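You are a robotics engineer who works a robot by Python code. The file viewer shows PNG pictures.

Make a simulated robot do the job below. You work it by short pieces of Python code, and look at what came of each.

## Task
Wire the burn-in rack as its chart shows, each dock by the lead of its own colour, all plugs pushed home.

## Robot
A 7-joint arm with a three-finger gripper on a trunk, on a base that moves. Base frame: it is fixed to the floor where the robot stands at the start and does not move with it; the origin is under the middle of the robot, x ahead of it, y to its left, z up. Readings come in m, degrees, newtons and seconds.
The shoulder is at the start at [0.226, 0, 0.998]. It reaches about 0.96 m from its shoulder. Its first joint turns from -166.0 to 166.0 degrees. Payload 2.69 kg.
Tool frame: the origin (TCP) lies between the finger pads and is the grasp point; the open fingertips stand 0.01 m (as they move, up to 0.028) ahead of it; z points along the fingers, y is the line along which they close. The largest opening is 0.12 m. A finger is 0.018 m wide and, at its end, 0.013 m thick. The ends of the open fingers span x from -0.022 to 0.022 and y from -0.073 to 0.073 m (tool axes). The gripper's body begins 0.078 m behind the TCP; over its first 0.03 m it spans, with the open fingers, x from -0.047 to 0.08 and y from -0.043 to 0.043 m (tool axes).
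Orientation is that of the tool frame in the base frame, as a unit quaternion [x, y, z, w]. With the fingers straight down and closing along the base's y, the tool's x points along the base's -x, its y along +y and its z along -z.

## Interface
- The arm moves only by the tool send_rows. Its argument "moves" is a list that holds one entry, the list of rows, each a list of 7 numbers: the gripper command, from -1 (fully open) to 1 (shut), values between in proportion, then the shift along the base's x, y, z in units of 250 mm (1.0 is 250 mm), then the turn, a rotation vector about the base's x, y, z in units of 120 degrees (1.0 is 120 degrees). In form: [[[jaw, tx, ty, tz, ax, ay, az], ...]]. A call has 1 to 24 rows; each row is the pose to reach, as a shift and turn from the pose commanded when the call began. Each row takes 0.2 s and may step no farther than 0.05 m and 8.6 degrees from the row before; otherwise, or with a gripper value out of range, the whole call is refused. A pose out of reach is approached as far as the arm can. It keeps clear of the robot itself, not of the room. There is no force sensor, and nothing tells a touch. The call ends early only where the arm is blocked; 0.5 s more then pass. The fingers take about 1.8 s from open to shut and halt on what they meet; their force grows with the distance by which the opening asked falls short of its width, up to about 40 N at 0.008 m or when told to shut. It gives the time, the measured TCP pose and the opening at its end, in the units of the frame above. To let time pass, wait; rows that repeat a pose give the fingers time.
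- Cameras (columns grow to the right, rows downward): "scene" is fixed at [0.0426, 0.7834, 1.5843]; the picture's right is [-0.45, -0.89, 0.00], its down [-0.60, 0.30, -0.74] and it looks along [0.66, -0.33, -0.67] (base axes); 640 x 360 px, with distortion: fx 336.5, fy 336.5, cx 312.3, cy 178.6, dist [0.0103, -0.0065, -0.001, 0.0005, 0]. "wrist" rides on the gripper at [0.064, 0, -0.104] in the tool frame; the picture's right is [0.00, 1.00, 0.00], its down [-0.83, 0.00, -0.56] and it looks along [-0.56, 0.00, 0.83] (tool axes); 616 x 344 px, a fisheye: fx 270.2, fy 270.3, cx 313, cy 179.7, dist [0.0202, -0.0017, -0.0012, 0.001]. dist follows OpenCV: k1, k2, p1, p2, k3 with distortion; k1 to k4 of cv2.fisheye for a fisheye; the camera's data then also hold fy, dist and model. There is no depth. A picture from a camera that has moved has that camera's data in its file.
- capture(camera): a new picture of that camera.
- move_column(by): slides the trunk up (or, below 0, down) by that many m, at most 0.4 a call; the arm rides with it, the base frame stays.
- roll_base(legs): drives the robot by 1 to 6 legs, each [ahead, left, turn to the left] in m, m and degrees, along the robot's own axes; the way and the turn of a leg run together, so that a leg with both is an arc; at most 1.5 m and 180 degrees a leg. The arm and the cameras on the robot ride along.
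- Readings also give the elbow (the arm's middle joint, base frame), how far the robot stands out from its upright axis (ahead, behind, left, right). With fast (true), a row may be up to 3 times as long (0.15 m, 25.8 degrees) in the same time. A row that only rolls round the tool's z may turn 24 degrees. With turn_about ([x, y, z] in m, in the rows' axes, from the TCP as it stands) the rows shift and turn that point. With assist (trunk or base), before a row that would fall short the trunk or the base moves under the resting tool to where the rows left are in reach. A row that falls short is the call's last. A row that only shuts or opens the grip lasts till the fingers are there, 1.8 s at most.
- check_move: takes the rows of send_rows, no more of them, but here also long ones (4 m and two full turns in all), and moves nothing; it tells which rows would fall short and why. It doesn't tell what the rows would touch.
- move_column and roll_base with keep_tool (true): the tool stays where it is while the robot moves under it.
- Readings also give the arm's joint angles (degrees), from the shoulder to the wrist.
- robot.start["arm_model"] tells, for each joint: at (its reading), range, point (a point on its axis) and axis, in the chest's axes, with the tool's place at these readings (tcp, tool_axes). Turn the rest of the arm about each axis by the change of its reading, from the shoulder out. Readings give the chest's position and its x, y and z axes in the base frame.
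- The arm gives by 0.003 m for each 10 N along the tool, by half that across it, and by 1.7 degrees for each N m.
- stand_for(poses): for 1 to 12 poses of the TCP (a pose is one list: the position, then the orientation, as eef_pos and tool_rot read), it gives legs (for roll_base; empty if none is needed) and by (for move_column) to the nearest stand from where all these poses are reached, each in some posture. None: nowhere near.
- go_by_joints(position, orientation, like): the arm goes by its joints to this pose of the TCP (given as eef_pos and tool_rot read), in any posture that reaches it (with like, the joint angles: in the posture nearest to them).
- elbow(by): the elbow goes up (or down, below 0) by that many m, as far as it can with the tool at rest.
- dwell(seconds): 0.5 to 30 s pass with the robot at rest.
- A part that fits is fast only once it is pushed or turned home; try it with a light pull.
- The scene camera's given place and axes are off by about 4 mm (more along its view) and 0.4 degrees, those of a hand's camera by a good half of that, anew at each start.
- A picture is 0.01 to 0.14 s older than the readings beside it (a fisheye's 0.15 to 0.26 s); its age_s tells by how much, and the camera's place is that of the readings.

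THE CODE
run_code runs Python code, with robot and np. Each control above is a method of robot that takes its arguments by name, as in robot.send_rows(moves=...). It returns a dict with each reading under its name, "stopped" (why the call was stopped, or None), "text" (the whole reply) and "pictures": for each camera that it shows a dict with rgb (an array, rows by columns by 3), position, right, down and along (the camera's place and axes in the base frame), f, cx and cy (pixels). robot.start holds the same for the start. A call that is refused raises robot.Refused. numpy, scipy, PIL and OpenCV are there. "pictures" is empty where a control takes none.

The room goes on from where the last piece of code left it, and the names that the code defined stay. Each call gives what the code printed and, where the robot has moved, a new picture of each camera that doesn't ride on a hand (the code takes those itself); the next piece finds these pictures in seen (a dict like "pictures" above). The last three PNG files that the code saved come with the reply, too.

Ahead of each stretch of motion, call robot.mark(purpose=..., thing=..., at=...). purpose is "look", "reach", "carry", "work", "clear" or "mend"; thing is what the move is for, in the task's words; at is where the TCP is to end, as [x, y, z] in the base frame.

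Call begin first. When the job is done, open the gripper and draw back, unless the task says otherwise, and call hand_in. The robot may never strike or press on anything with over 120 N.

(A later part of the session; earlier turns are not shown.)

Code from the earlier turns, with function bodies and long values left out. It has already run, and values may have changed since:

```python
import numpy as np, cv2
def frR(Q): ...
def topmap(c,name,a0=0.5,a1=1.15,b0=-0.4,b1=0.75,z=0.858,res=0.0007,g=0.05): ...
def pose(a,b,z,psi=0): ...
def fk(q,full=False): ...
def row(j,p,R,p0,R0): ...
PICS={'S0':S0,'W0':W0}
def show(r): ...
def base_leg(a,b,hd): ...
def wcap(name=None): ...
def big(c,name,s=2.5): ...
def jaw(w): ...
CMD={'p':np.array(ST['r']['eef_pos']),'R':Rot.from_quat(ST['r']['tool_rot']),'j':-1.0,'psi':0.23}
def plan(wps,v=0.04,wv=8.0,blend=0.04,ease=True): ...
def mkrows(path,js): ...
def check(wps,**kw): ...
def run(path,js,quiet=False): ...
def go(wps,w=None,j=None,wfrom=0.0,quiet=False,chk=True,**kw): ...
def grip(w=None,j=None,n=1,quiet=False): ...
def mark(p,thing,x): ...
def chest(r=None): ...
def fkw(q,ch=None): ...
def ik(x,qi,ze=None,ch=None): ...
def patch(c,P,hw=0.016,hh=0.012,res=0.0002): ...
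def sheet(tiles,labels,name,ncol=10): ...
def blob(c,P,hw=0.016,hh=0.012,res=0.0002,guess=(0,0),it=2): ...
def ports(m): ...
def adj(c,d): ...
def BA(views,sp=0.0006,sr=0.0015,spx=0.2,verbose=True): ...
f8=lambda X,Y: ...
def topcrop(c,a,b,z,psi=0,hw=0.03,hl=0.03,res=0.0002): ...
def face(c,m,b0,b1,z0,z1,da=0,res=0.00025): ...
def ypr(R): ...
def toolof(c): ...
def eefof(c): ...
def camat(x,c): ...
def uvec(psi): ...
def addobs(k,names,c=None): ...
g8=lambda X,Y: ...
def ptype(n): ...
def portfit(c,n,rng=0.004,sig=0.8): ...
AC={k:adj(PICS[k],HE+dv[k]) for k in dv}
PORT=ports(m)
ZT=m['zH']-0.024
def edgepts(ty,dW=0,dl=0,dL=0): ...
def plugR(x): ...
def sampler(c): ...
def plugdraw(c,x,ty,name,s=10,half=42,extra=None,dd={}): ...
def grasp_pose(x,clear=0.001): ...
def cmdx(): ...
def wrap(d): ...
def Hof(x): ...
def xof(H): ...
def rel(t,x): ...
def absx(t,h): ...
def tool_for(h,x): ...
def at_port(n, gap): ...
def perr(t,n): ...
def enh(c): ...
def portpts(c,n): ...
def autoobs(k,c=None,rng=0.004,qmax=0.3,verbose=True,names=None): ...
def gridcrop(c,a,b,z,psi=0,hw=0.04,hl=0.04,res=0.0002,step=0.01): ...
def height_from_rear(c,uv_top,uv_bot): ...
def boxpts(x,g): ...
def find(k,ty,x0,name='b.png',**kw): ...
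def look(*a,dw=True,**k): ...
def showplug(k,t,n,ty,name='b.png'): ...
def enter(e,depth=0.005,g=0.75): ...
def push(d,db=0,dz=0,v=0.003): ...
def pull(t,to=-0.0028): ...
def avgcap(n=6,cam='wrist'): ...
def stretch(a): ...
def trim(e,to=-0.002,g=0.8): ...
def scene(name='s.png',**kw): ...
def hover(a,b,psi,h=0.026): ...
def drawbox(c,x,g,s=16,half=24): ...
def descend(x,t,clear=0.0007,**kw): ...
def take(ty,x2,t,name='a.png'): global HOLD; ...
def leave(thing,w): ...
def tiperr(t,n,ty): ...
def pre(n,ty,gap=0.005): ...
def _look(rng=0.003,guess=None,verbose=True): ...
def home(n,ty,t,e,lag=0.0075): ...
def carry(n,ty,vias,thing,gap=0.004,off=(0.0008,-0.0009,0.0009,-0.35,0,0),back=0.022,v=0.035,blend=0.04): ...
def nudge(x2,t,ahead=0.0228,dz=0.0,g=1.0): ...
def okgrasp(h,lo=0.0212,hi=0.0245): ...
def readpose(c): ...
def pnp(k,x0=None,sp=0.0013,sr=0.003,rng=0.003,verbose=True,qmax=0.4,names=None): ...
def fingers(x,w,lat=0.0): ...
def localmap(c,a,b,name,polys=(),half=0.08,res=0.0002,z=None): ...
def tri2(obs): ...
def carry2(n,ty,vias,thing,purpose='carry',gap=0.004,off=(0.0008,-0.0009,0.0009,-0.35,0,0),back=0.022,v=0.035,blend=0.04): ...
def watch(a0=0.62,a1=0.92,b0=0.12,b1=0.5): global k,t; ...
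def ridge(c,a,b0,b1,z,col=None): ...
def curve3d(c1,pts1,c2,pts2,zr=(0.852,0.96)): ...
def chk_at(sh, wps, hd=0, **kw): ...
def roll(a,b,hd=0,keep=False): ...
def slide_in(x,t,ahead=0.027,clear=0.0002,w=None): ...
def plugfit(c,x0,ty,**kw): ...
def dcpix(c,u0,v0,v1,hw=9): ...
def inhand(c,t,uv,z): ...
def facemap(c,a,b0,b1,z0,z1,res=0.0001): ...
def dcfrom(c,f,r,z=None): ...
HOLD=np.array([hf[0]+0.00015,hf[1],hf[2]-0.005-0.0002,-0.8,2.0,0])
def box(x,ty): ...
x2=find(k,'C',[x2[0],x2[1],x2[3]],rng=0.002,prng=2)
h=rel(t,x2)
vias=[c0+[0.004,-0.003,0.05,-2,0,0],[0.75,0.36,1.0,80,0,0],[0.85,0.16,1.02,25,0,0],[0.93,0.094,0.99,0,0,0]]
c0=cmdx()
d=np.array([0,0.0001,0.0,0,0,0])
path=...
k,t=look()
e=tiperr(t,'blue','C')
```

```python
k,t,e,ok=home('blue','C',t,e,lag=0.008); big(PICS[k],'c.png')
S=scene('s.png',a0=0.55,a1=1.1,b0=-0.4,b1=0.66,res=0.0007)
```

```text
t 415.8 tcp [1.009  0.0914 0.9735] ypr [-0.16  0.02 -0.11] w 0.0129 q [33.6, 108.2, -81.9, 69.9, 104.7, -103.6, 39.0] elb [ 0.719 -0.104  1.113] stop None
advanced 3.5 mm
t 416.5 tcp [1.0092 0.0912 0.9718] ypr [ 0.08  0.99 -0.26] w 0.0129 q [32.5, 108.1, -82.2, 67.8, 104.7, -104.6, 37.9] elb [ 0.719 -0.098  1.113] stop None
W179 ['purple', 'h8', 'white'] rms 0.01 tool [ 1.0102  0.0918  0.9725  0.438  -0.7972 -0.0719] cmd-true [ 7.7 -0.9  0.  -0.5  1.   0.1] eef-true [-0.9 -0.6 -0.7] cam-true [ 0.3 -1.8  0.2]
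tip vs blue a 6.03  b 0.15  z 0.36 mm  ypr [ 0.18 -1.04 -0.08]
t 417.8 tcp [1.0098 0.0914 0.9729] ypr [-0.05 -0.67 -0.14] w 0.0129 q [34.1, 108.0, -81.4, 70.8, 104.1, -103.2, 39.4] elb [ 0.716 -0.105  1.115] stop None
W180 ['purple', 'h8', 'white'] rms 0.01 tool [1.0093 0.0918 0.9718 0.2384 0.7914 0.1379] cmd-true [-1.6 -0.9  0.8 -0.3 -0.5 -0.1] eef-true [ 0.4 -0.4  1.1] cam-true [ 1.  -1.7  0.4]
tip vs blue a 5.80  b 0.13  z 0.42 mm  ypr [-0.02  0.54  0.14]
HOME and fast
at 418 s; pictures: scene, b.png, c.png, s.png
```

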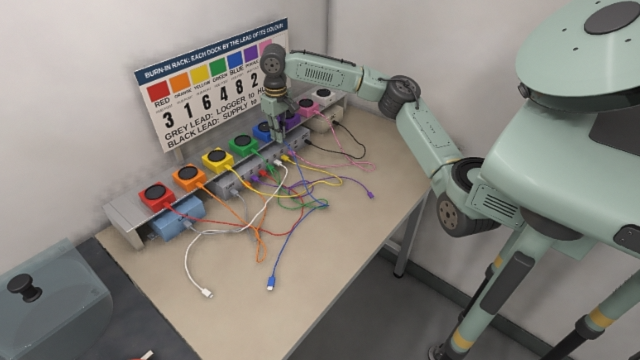

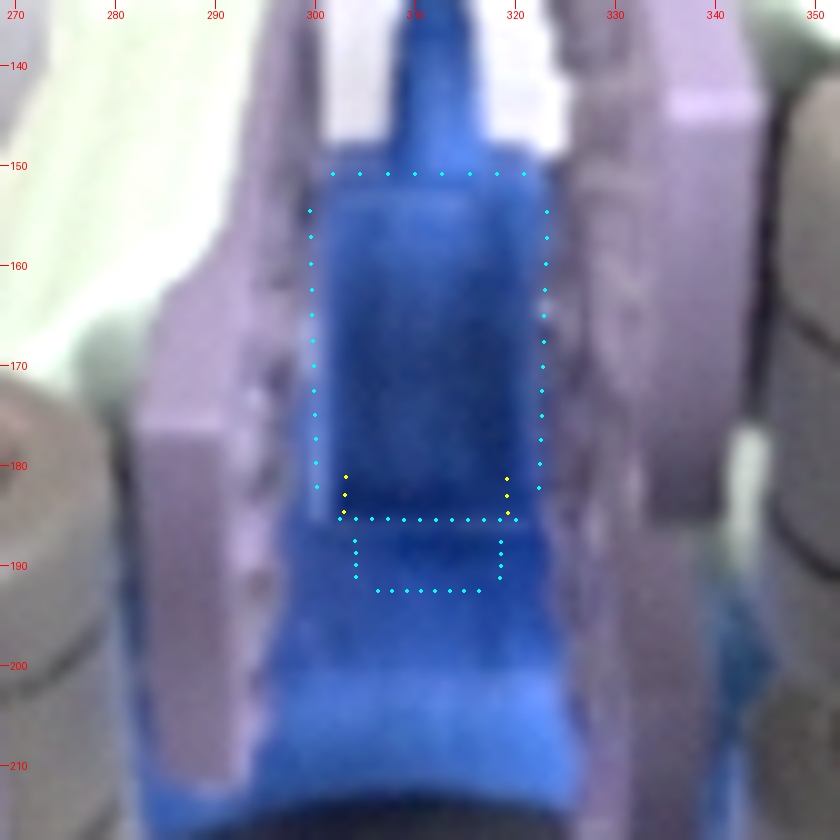

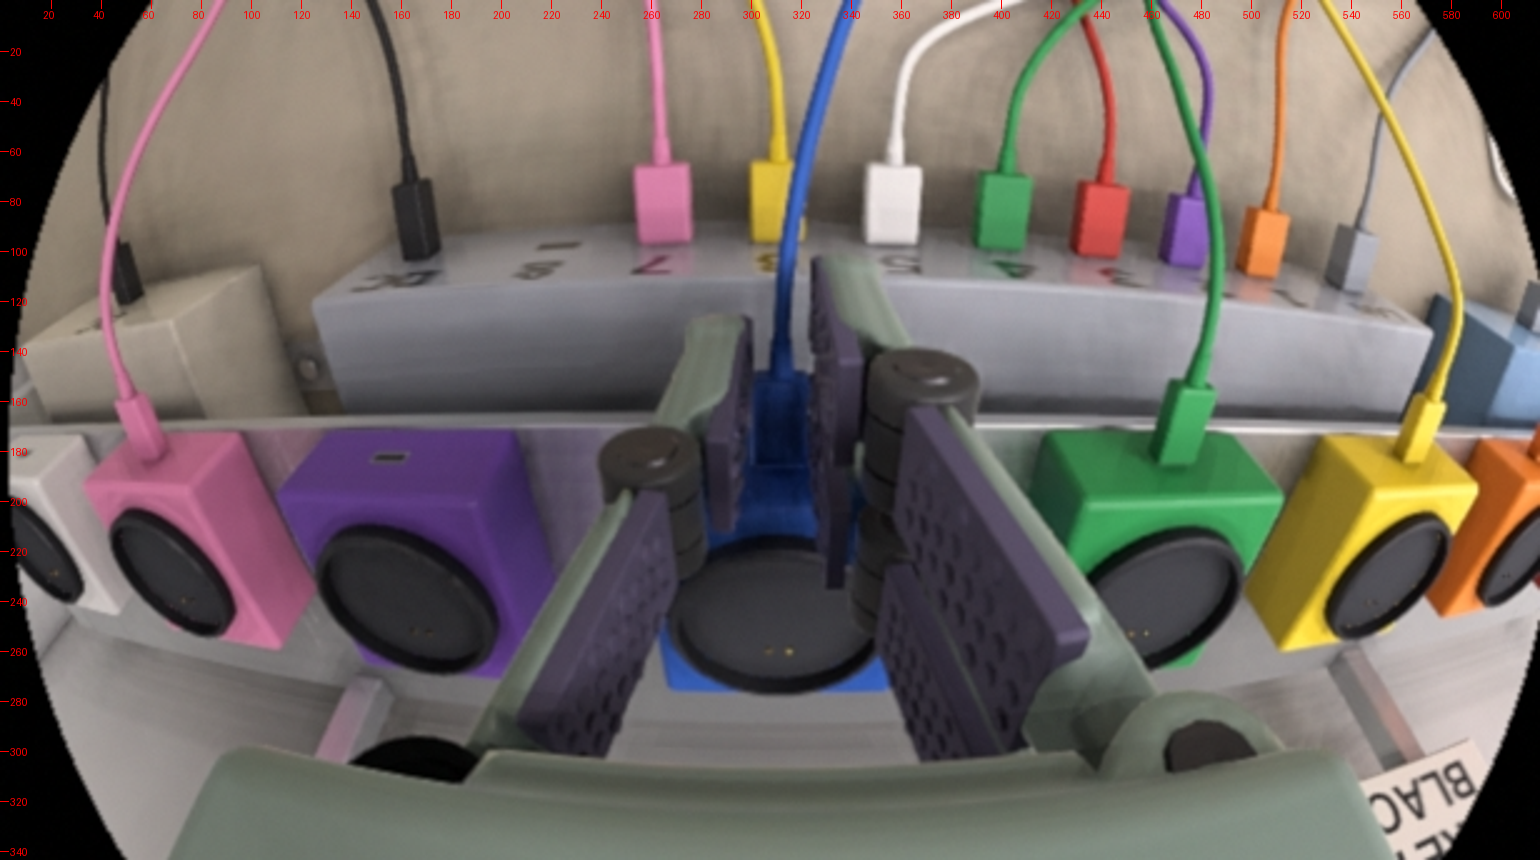

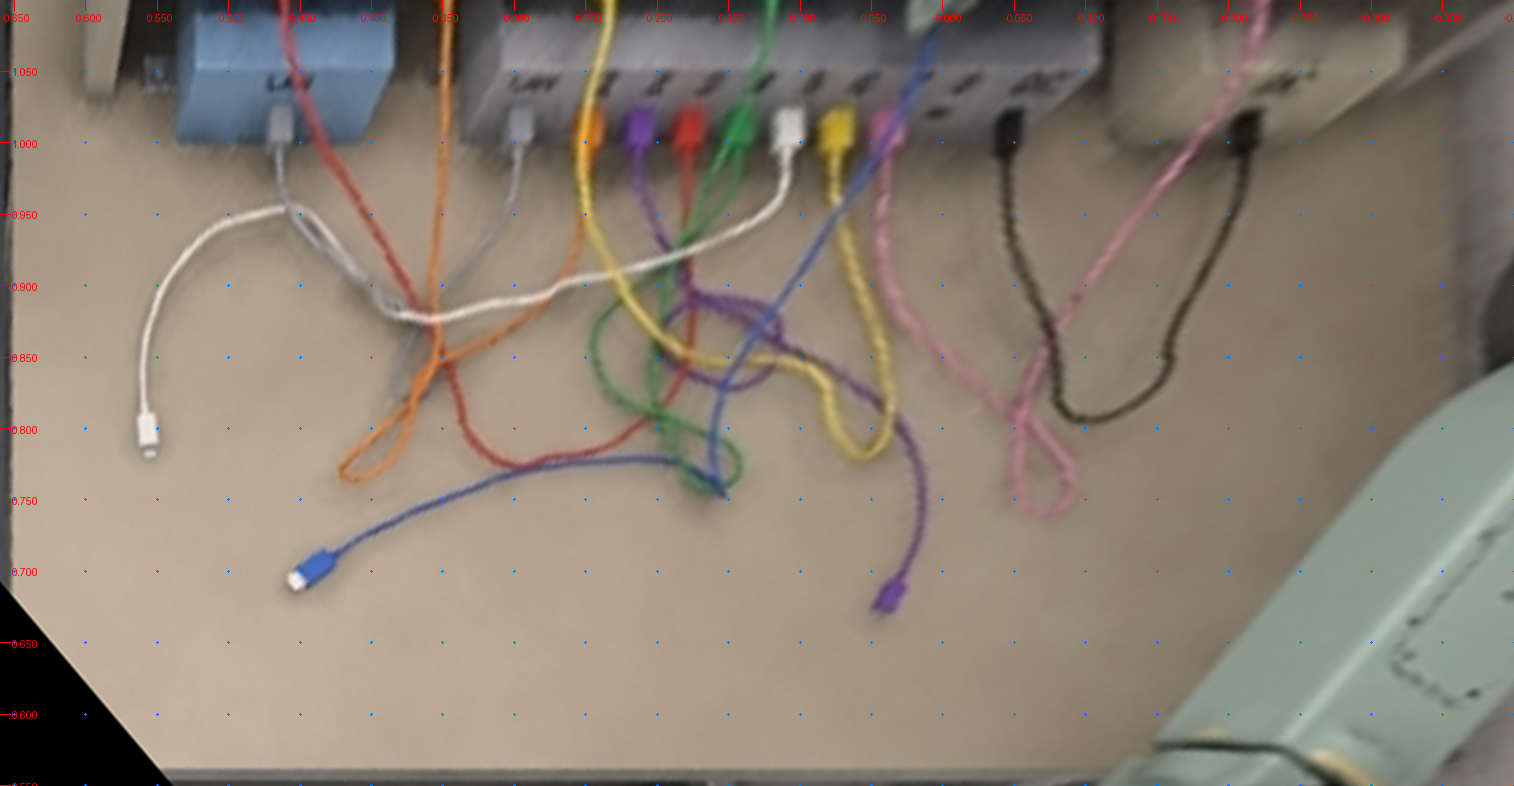

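```python
c0=leave('blue lead, small plug',0.025)
XF=-0.023
Hv=hover(0.699,0.447,124,h=0.028)
mark('reach','blue lead, big plug',hover(0.699,0.447,124,h=0))
go([c0+[-0.008,0,0.045,0,0,0],[0.87,0.22,1.01,45,0,0],Hv+[0.03,-0.04,0.04,-12,0,0],Hv],w=0.027,wfrom=0.3,v=0.048,blend=0.04)
k,t=look(); big(PICS[k],'a.png'); x=find(k,'A',[0.699,0.447,124],rng=0.005,prng=6)
```

```text
t 422.9 tcp [0.7133 0.4277 0.9047] ypr [123.89  -0.11   0.03] w 0.0263 q [2.7, 100.5, -76.8, 105.5, 103.8, -99.6, -19.1] elb [0.77  0.074 1.072] stop None
W181 [] rms -1.00 tool [  0.7117   0.4286   0.9024 124.1551   0.3676   0.1379] cmd-true [-0.3 -1.   3.9 -0.2 -0.4 -0.1] eef-true [ 1.5 -0.9  2.2] cam-true [-0.3 -1.4 -0.5]
plug [  0.7001   0.4465   0.8563 124.1151   0.       0.    ] in hand mm [ 21.07  -0.51 -46.22] [-0.04 -0.37 -0.14]
at 423 s; pictures: scene, a.png, b.png
```

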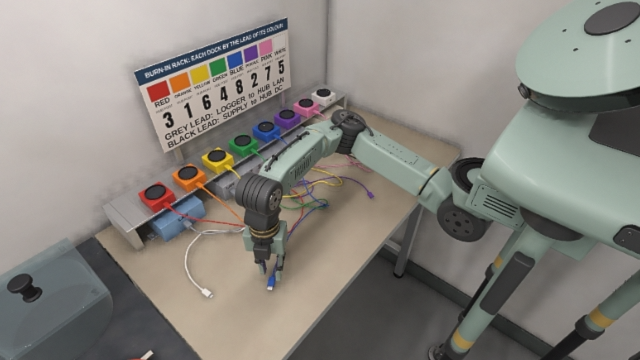

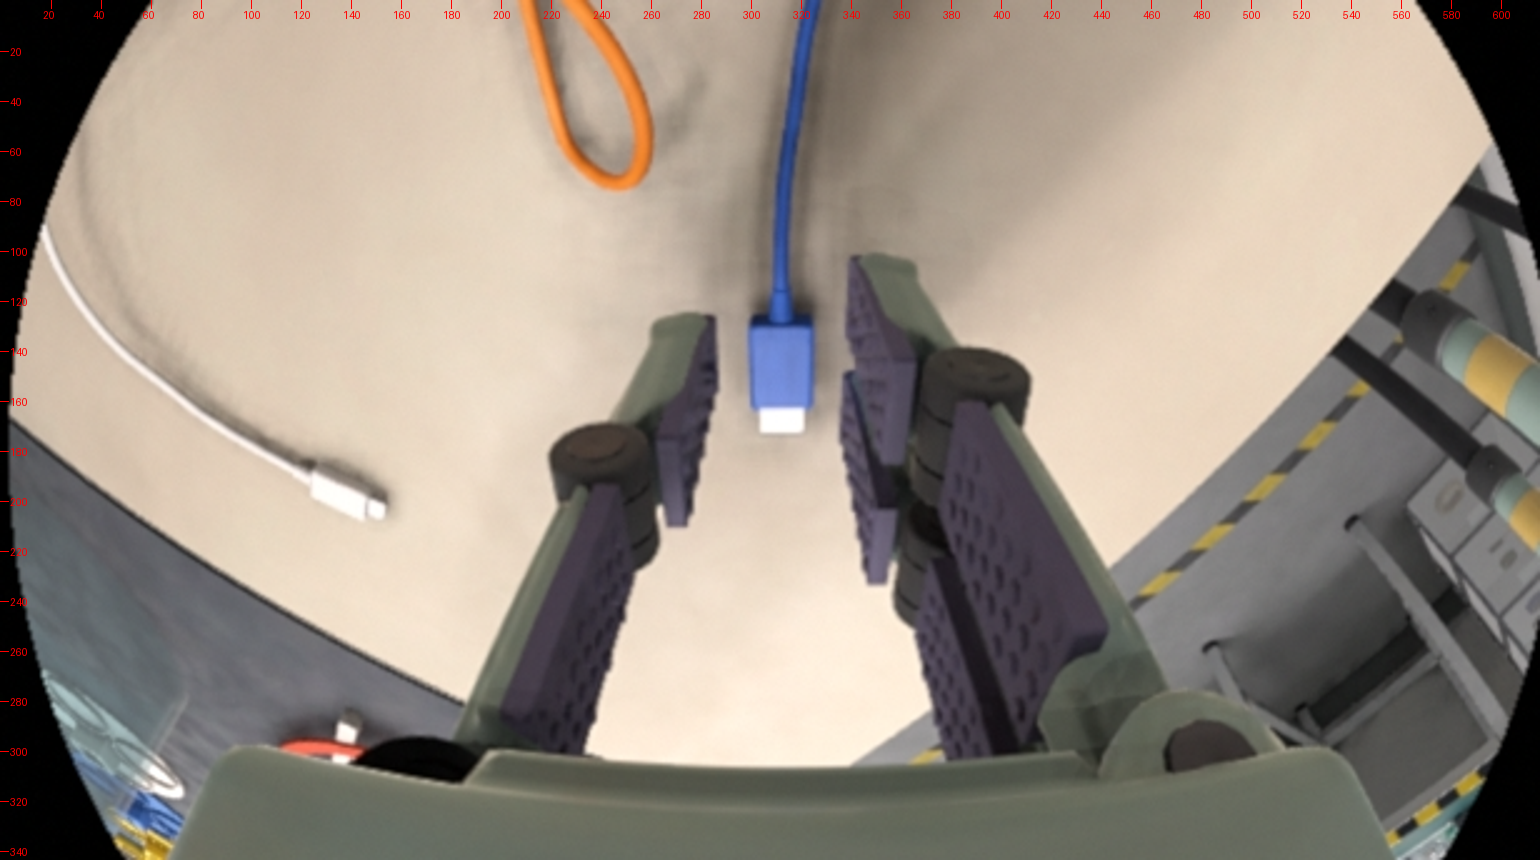

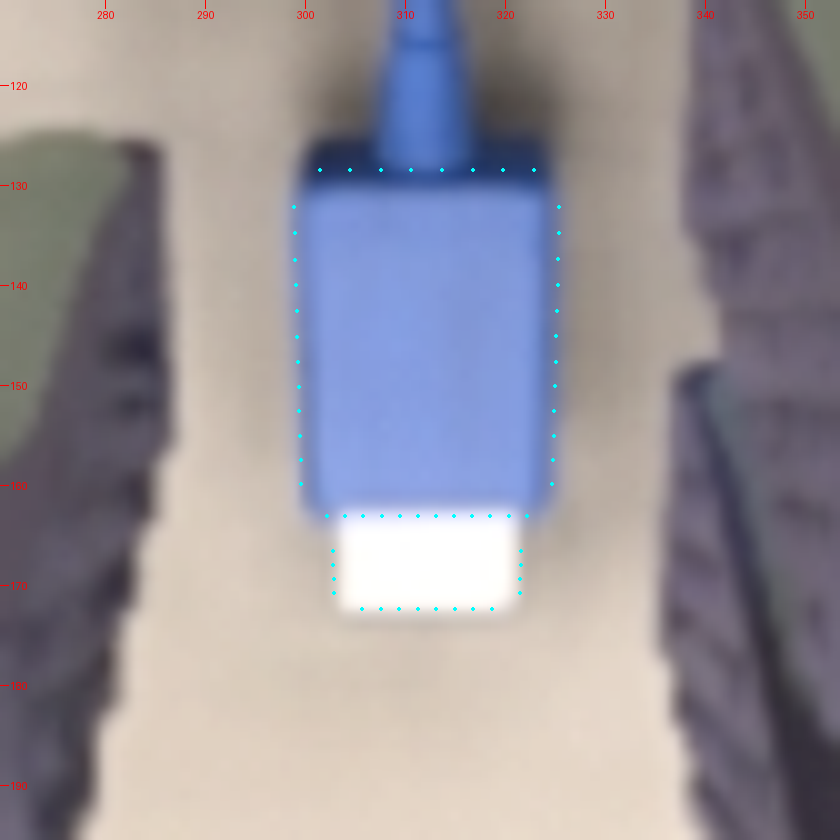

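```python
tt=t.copy(); c0=cmdx(); tt[:2]=0.5*(t[:2]+c0[:2]-np.array([0.0006,-0.0009]))
descend(x,tt,clear=0.0005)
k,t=look(); x2=find(k,'A',[x[0],x[1],x[3]],rng=0.002,prng=2); h=rel(t,x2); print(okgrasp(h))
if okgrasp(h): k,t=take('A',x2,t); print(HOLD)
```

```text
t 424.4 tcp [0.7127 0.4259 0.8784] ypr [123.78  -0.22   0.07] w 0.0263 q [3.1, 98.3, -78.7, 107.1, 101.5, -98.1, -18.6] elb [0.773 0.074 1.056] stop None
W182 [] rms -1.00 tool [  0.7119   0.4279   0.8773 124.1653   0.336    0.1033] cmd-true [ 0.8 -1.7  2.8 -0.2 -0.3 -0.1] eef-true [ 0.7 -1.9  1.6] cam-true [ 0.5 -0.4  0.1]
plug [  0.7012   0.4456   0.8563 124.0696   0.       0.    ] in hand mm [ 20.54  -1.11 -21.17] [-0.1  -0.34 -0.1 ]
False
at 425 s; pictures: scene, b.png
```

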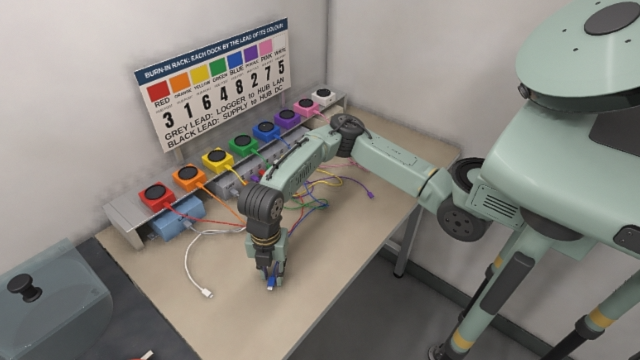

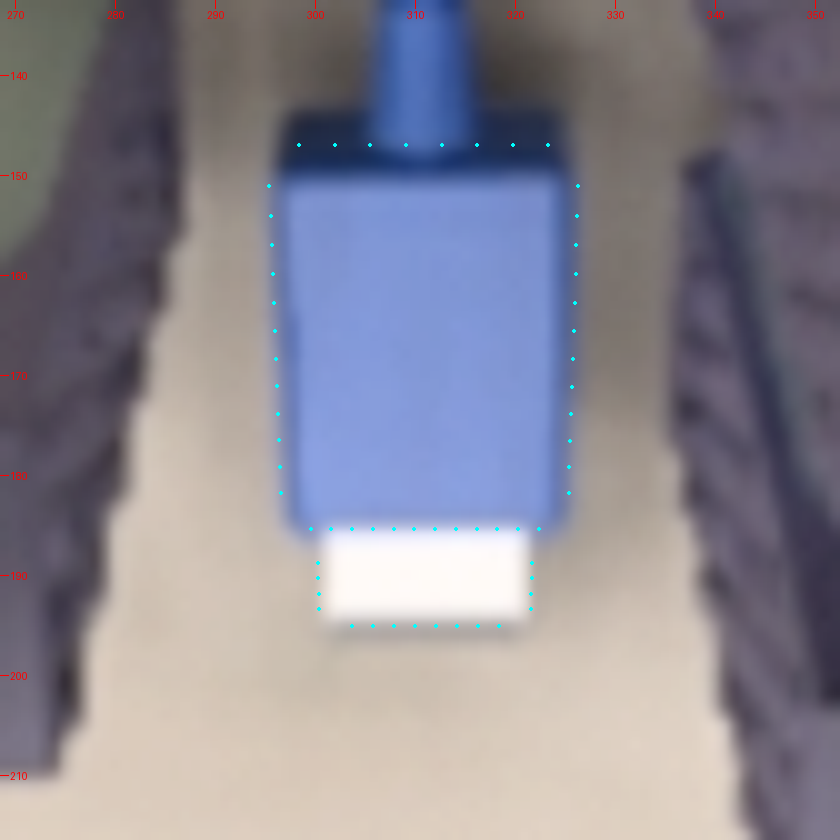

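```python
nudge(x2,t,ahead=0.0228)
k,t=look(); x2=find(k,'A',[x2[0],x2[1],x2[3]],rng=0.002,prng=2); h=rel(t,x2); print(okgrasp(h))
if okgrasp(h): k,t=take('A',x2,t); print(HOLD)
```

```text
t 425.4 tcp [0.7137 0.4245 0.8795] ypr [123.78  -0.14  -0.08] w 0.0263 q [3.4, 98.3, -78.6, 107.2, 101.4, -98.1, -18.8] elb [0.771 0.077 1.055] stop None
W183 [] rms -1.00 tool [  0.7131   0.4264   0.8779 124.1393   0.3867   0.1218] cmd-true [ 1.  -1.8  2.3 -0.2 -0.4 -0.1] eef-true [ 0.4 -1.7  1.6] cam-true [ 0.8 -0.6  0.1]
plug [  0.701    0.446    0.8563 123.4816   0.       0.    ] in hand mm [ 22.92  -1.04 -21.76] [-0.66 -0.39 -0.13]
True
t 426.9 tcp [0.7136 0.4247 0.8794] ypr [123.78  -0.22   0.07] w 0.0162 q [3.4, 98.3, -78.6, 107.2, 101.4, -98.1, -18.8] elb [0.771 0.077 1.055] stop None
W184 [] rms -1.00 tool [  0.7131   0.4264   0.8778 124.139    0.3845   0.1263] cmd-true [ 1.  -1.8  2.4 -0.2 -0.4 -0.1] eef-true [ 0.4 -1.7  1.6] cam-true [ 0.8 -0.6  0.1]
plug [  0.701    0.4461   0.8563 123.2018   0.       0.    ] in hand mm [ 23.04  -1.04 -21.66] [-0.94 -0.38 -0.13]
size-based dz mm -4.31
[ 0.0230367  -0.00103556 -0.02165742 -0.93802547 -0.38234352  0.        ]
at 427 s; pictures: scene, b.png, a.png
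```

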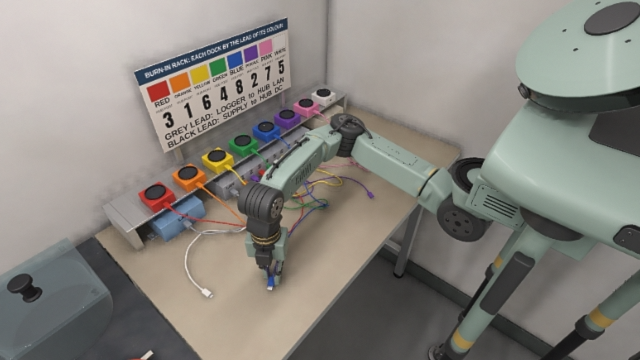

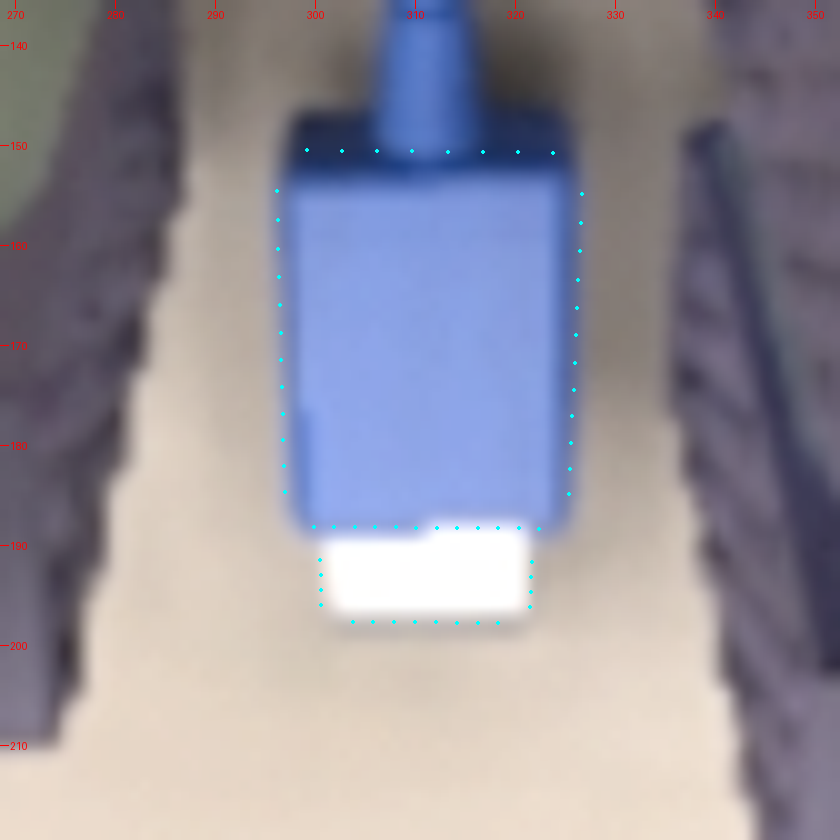

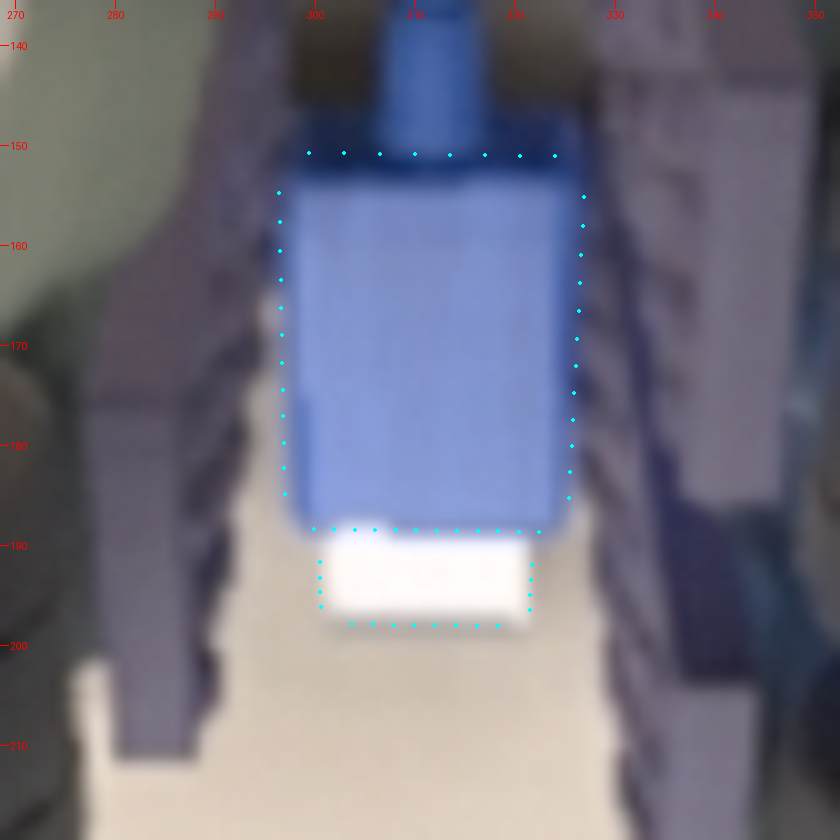

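```python
HOLD[0]+=0.0003
c0=cmdx()
vias=[c0+[0.004,-0.005,0.045,-3,0,0],[0.755,0.26,1.01,85,0,0],[0.82,0.06,0.99,30,0,0],[0.905,0.022,0.925,0,0,0]]
k,t,e=carry('h8','A',vias,'blue lead, big plug to hub port 8',v=0.04)
```

```text
t 431.4 tcp [0.9676 0.0203 0.8987] ypr [ 0.53 -0.2  -0.16] w 0.0162 q [48.9, 104.3, -85.0, 87.5, 104.1, -95.2, 38.9] elb [ 0.669 -0.181  1.092] stop None
W185 [] rms -1.00 tool [0.9673 0.0218 0.8976 0.8878 0.3756 0.0643] cmd-true [ 0.9 -0.   1.  -0.3  0.  -0.1] eef-true [ 0.  -1.3  1.2] cam-true [ 1.2 -1.1  0.5]
tip vs h8 a -4.11  b -0.89  z -0.15 mm  ypr [-0.05 -0.01  0.07]
at 432 s; pictures: scene, b.png, c.png
```

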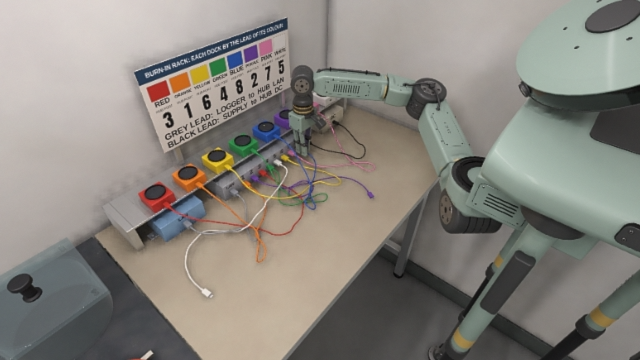

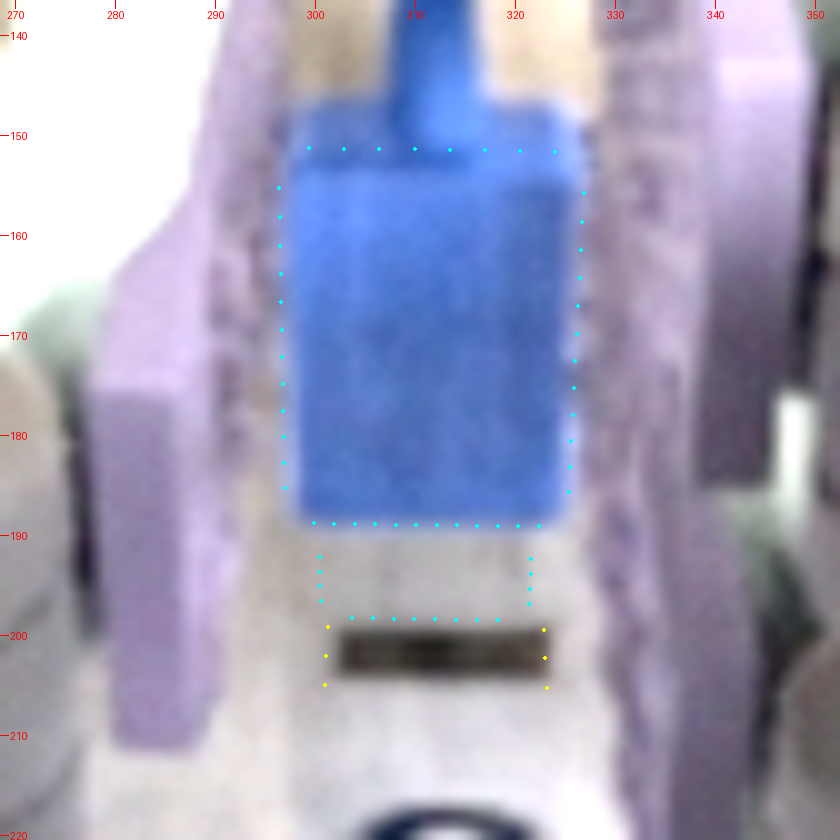

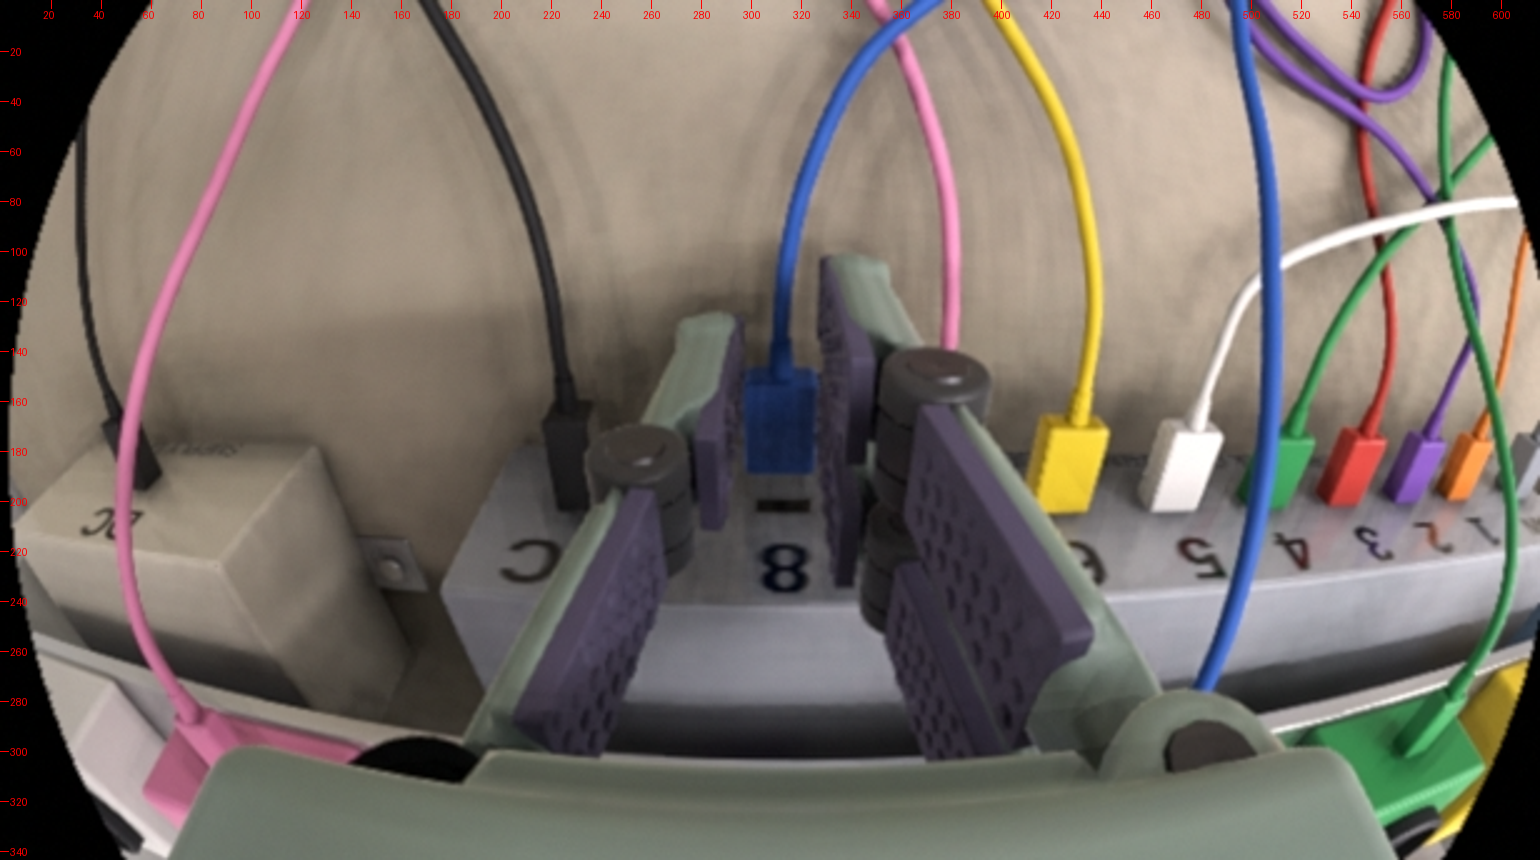

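```python
c0=cmdx(); d=np.array([0,0.0,0.0,0,0,0])
path=np.array([c0+d+[0.001,0,0,0,0,0],c0+d+[0.002,0,0,0,0,0],c0+d+[0.0035,0,0,0,0,0],c0+d+[0.0055,0,0,0,0,0],c0+d+[0.0075,0,0,0,0,0]])
run(path,[CMD['j']]*len(path))
k,t=look(); e=tiperr(t,'h8','A'); showplug(k,t,'h8','A')
```

```text
t 433.6 tcp [0.9737 0.0218 0.8996] ypr [ 0.56 -0.18 -0.27] w 0.0162 q [47.7, 104.1, -85.3, 85.6, 103.7, -95.7, 38.2] elb [ 0.675 -0.173  1.088] stop None
W186 [] rms -1.00 tool [ 0.9735  0.0231  0.8987  0.9607  0.3214 -0.0357] cmd-true [ 2.2 -1.3  0.  -0.4  0.1  0. ] eef-true [ 0.3 -1.3  0.9] cam-true [ 0.9 -1.   0.7]
tip vs h8 a 2.03  b 0.45  z 0.82 mm  ypr [ 0.02 -0.06 -0.03]
at 434 s; pictures: scene, b.png
```

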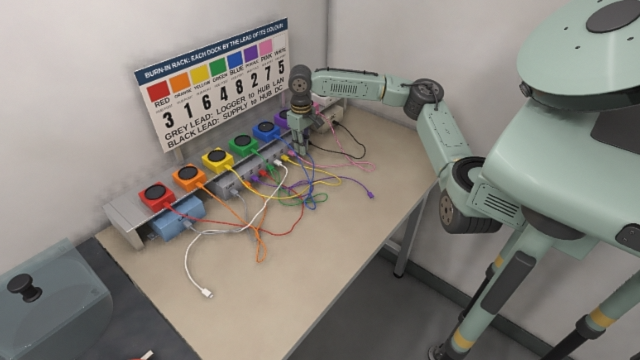

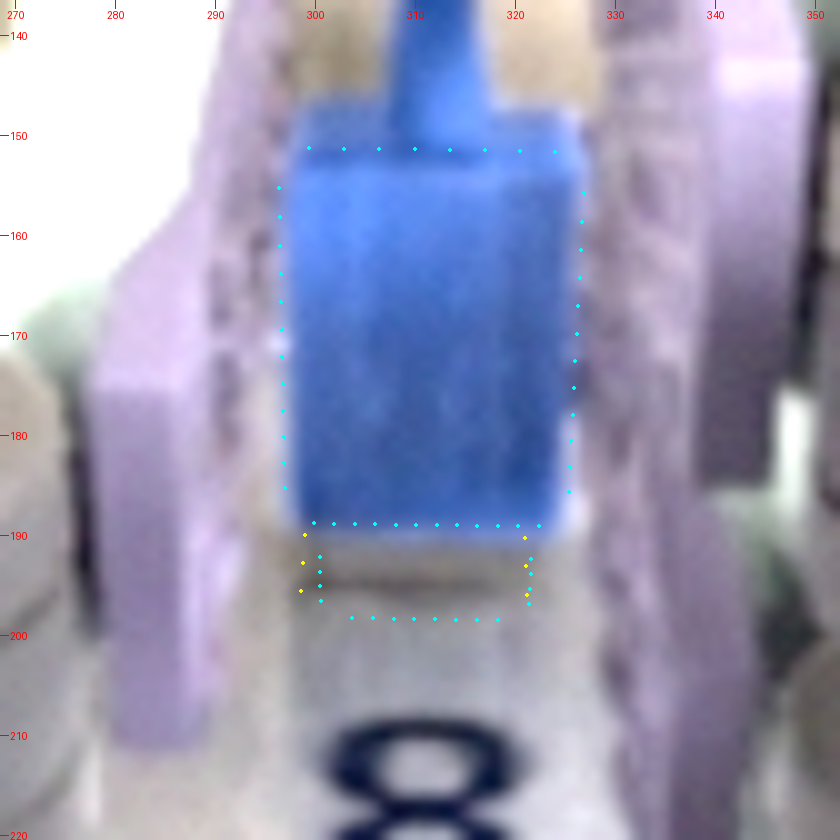

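```python
e[0]=max(e[0],0.0021)
k,t,e,ok=home('h8','A',t,e,lag=0.008); big(PICS[k],'c.png')
for n in ['h8','h6','h5','h3']:
    xx,_=plugfit(AC[k],np.r_[PORT[n]+[-0.0008,0,0],0,0,0],'A',wts=(1,1,1,0,0.3),rng=0.001,prng=0); print(n,((xx[:3]-PORT[n])*1e3).round(2),xx[3].round(1))
S=scene('s.png',a0=0.55,a1=1.1,b0=-0.4,b1=0.66,res=0.0007)
```

```text
t 435.1 tcp [0.9786 0.0209 0.8999] ypr [ 0.78  1.19 -0.1 ] w 0.0162 q [46.0, 103.8, -85.7, 82.6, 104.0, -97.1, 36.7] elb [ 0.679 -0.168  1.09 ] stop None
W187 [] rms -1.00 tool [ 0.9786  0.023   0.8982  1.1804 -1.1555  0.033 ] cmd-true [ 8.4 -1.3  0.5 -0.6  1.5 -0. ] eef-true [ 0.1 -2.2  1.6] cam-true [ 1.1 -0.1  0.1]
tip vs h8 a 6.60  b 0.51  z -0.39 mm  ypr [ 0.24 -1.54  0.01]
NOT HOME
h8 [-1.47  1.06  0.  ] 1.4
h6 [-1.8  -0.26  0.  ] 1.0
h5 [-1.65 -0.44  0.  ] 1.7
h3 [-1.6  -1.87  0.  ] 0.6
at 436 s; pictures: scene, b.png, c.png, s.png
```

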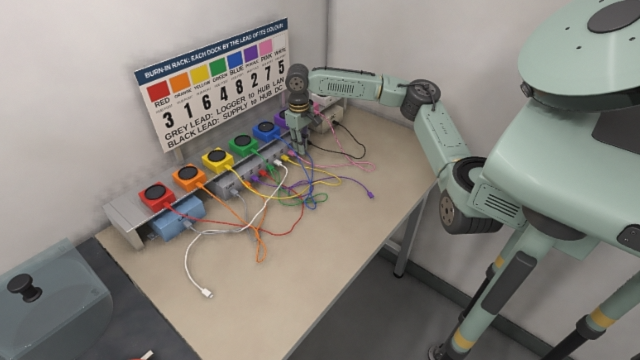

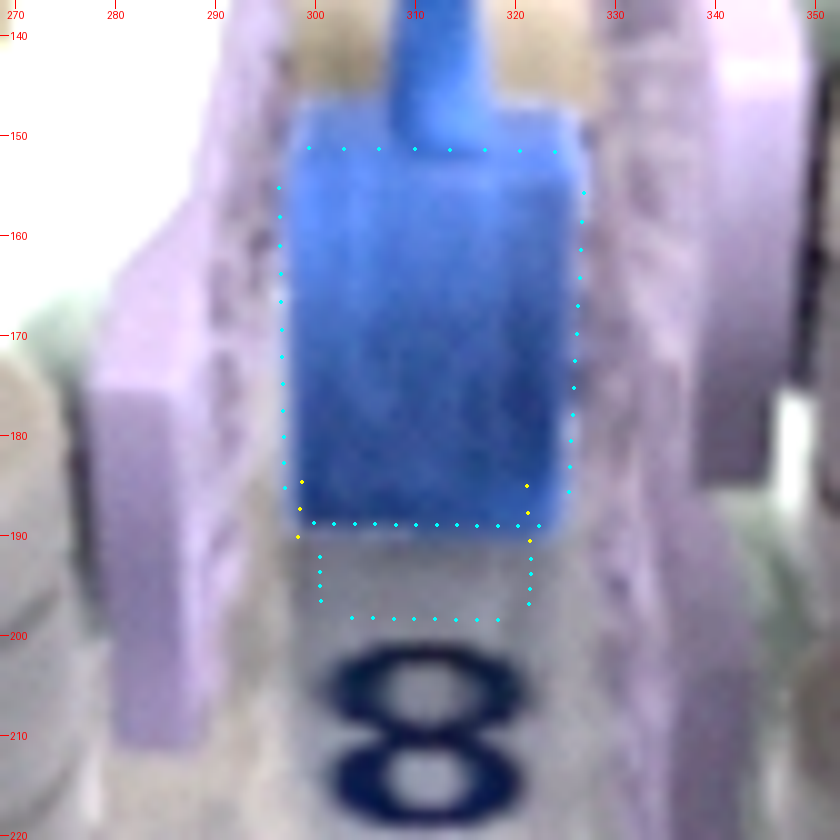

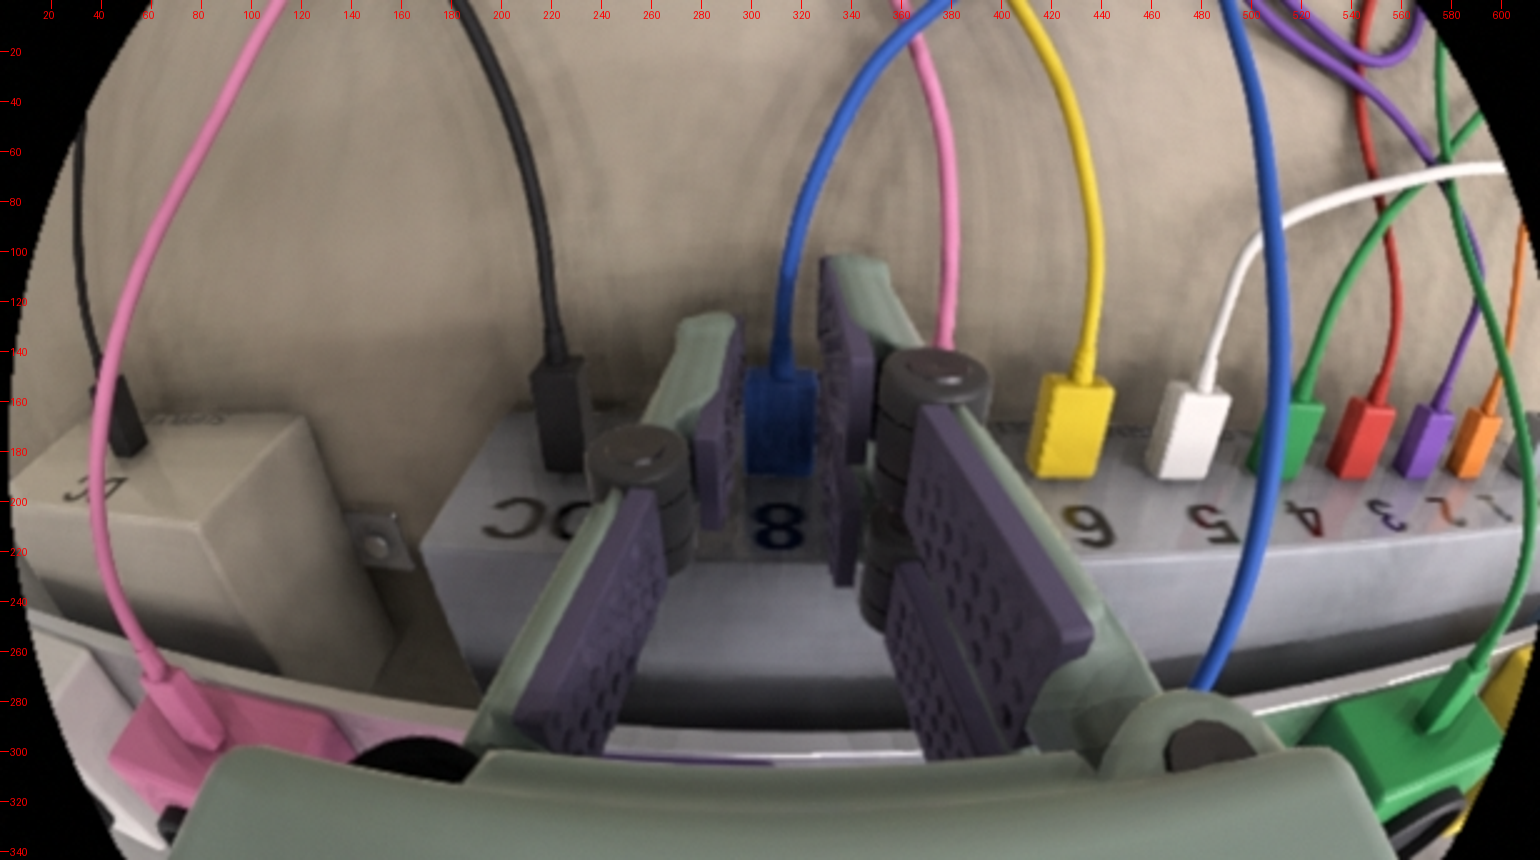

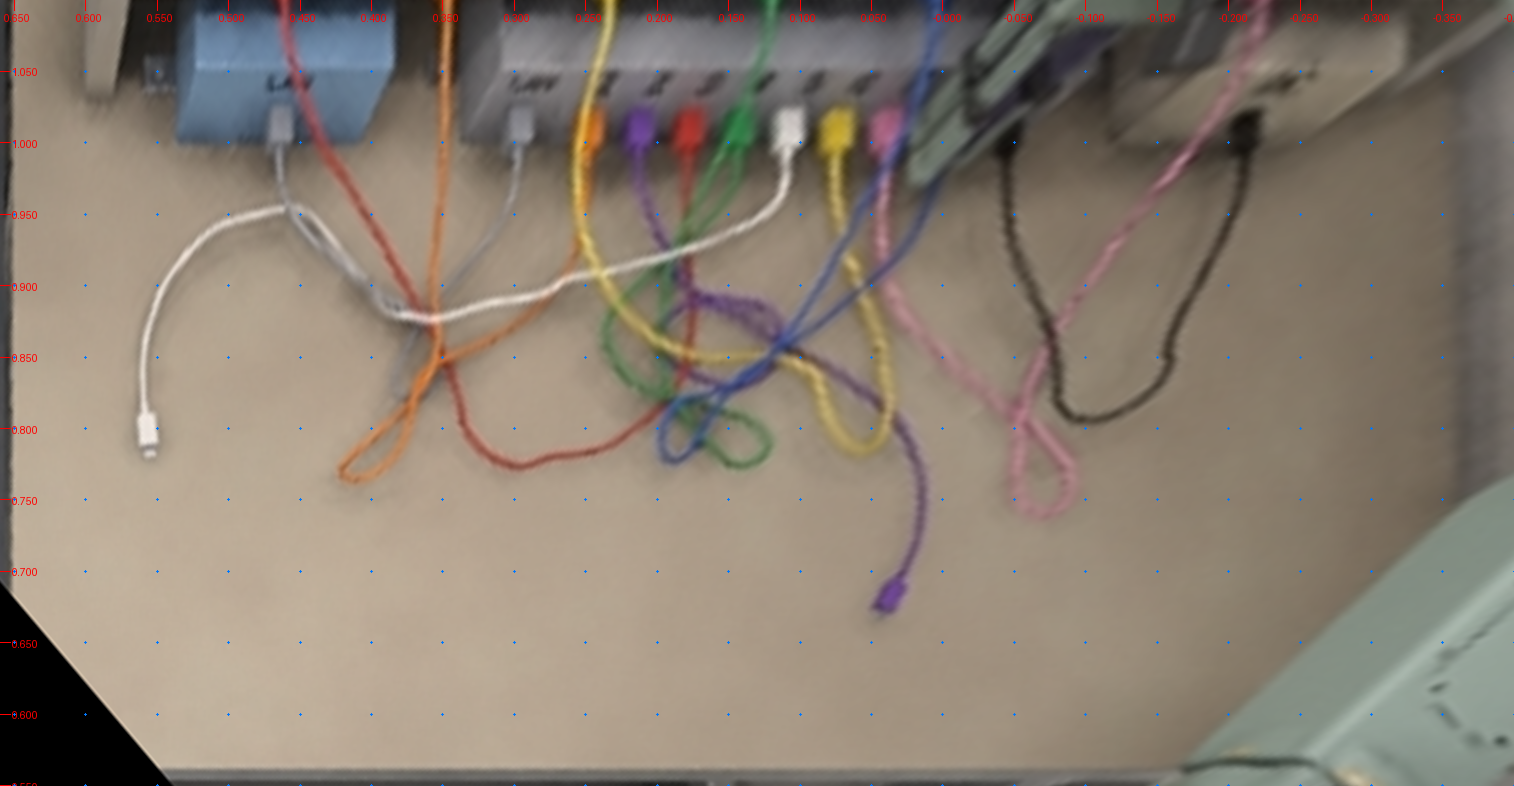

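```python
pull(t,-0.002); k,t=look(); e=tiperr(t,'h8','A')
for n in ['h8','h6','h5','h3']:
    xx,_=plugfit(AC[k],np.r_[PORT[n]+[-0.0008,0,0],0,0,0],'A',wts=(1,1,1,0,0.3),rng=0.001,prng=0); print(n,((xx[:3]-PORT[n])*1e3).round(2),xx[3].round(1))
showplug(k,t,'h8','A')
topmap(S,'a.png',0.64,0.96,-0.08,0.28,ZT+0.005,0.0003,0.02)
```

```text
t 436.4 tcp [0.9773 0.022  0.8992] ypr [ 0.53 -0.25  0.06] w 0.0162 q [47.4, 103.8, -84.9, 85.1, 103.2, -95.8, 37.9] elb [ 0.675 -0.172  1.09 ] stop None
W188 [] rms -1.00 tool [0.9774 0.0227 0.8979 0.8712 0.5238 0.1469] cmd-true [-0.8 -0.9  0.8 -0.3 -0.1 -0.2] eef-true [-0.2 -0.7  1.2] cam-true [ 1.4 -1.6  0.5]
tip vs h8 a 6.00  b 0.03  z 0.16 mm  ypr [-0.07  0.14  0.16]
h8 [-1.28  0.64  0.  ] 1.1
h6 [-1.8  -0.39  0.  ] 1.1
h5 [-1.51 -0.4   0.  ] 1.7
h3 [-1.38 -0.76  0.  ] 3.5
at 437 s; pictures: scene, b.png, a.png
```

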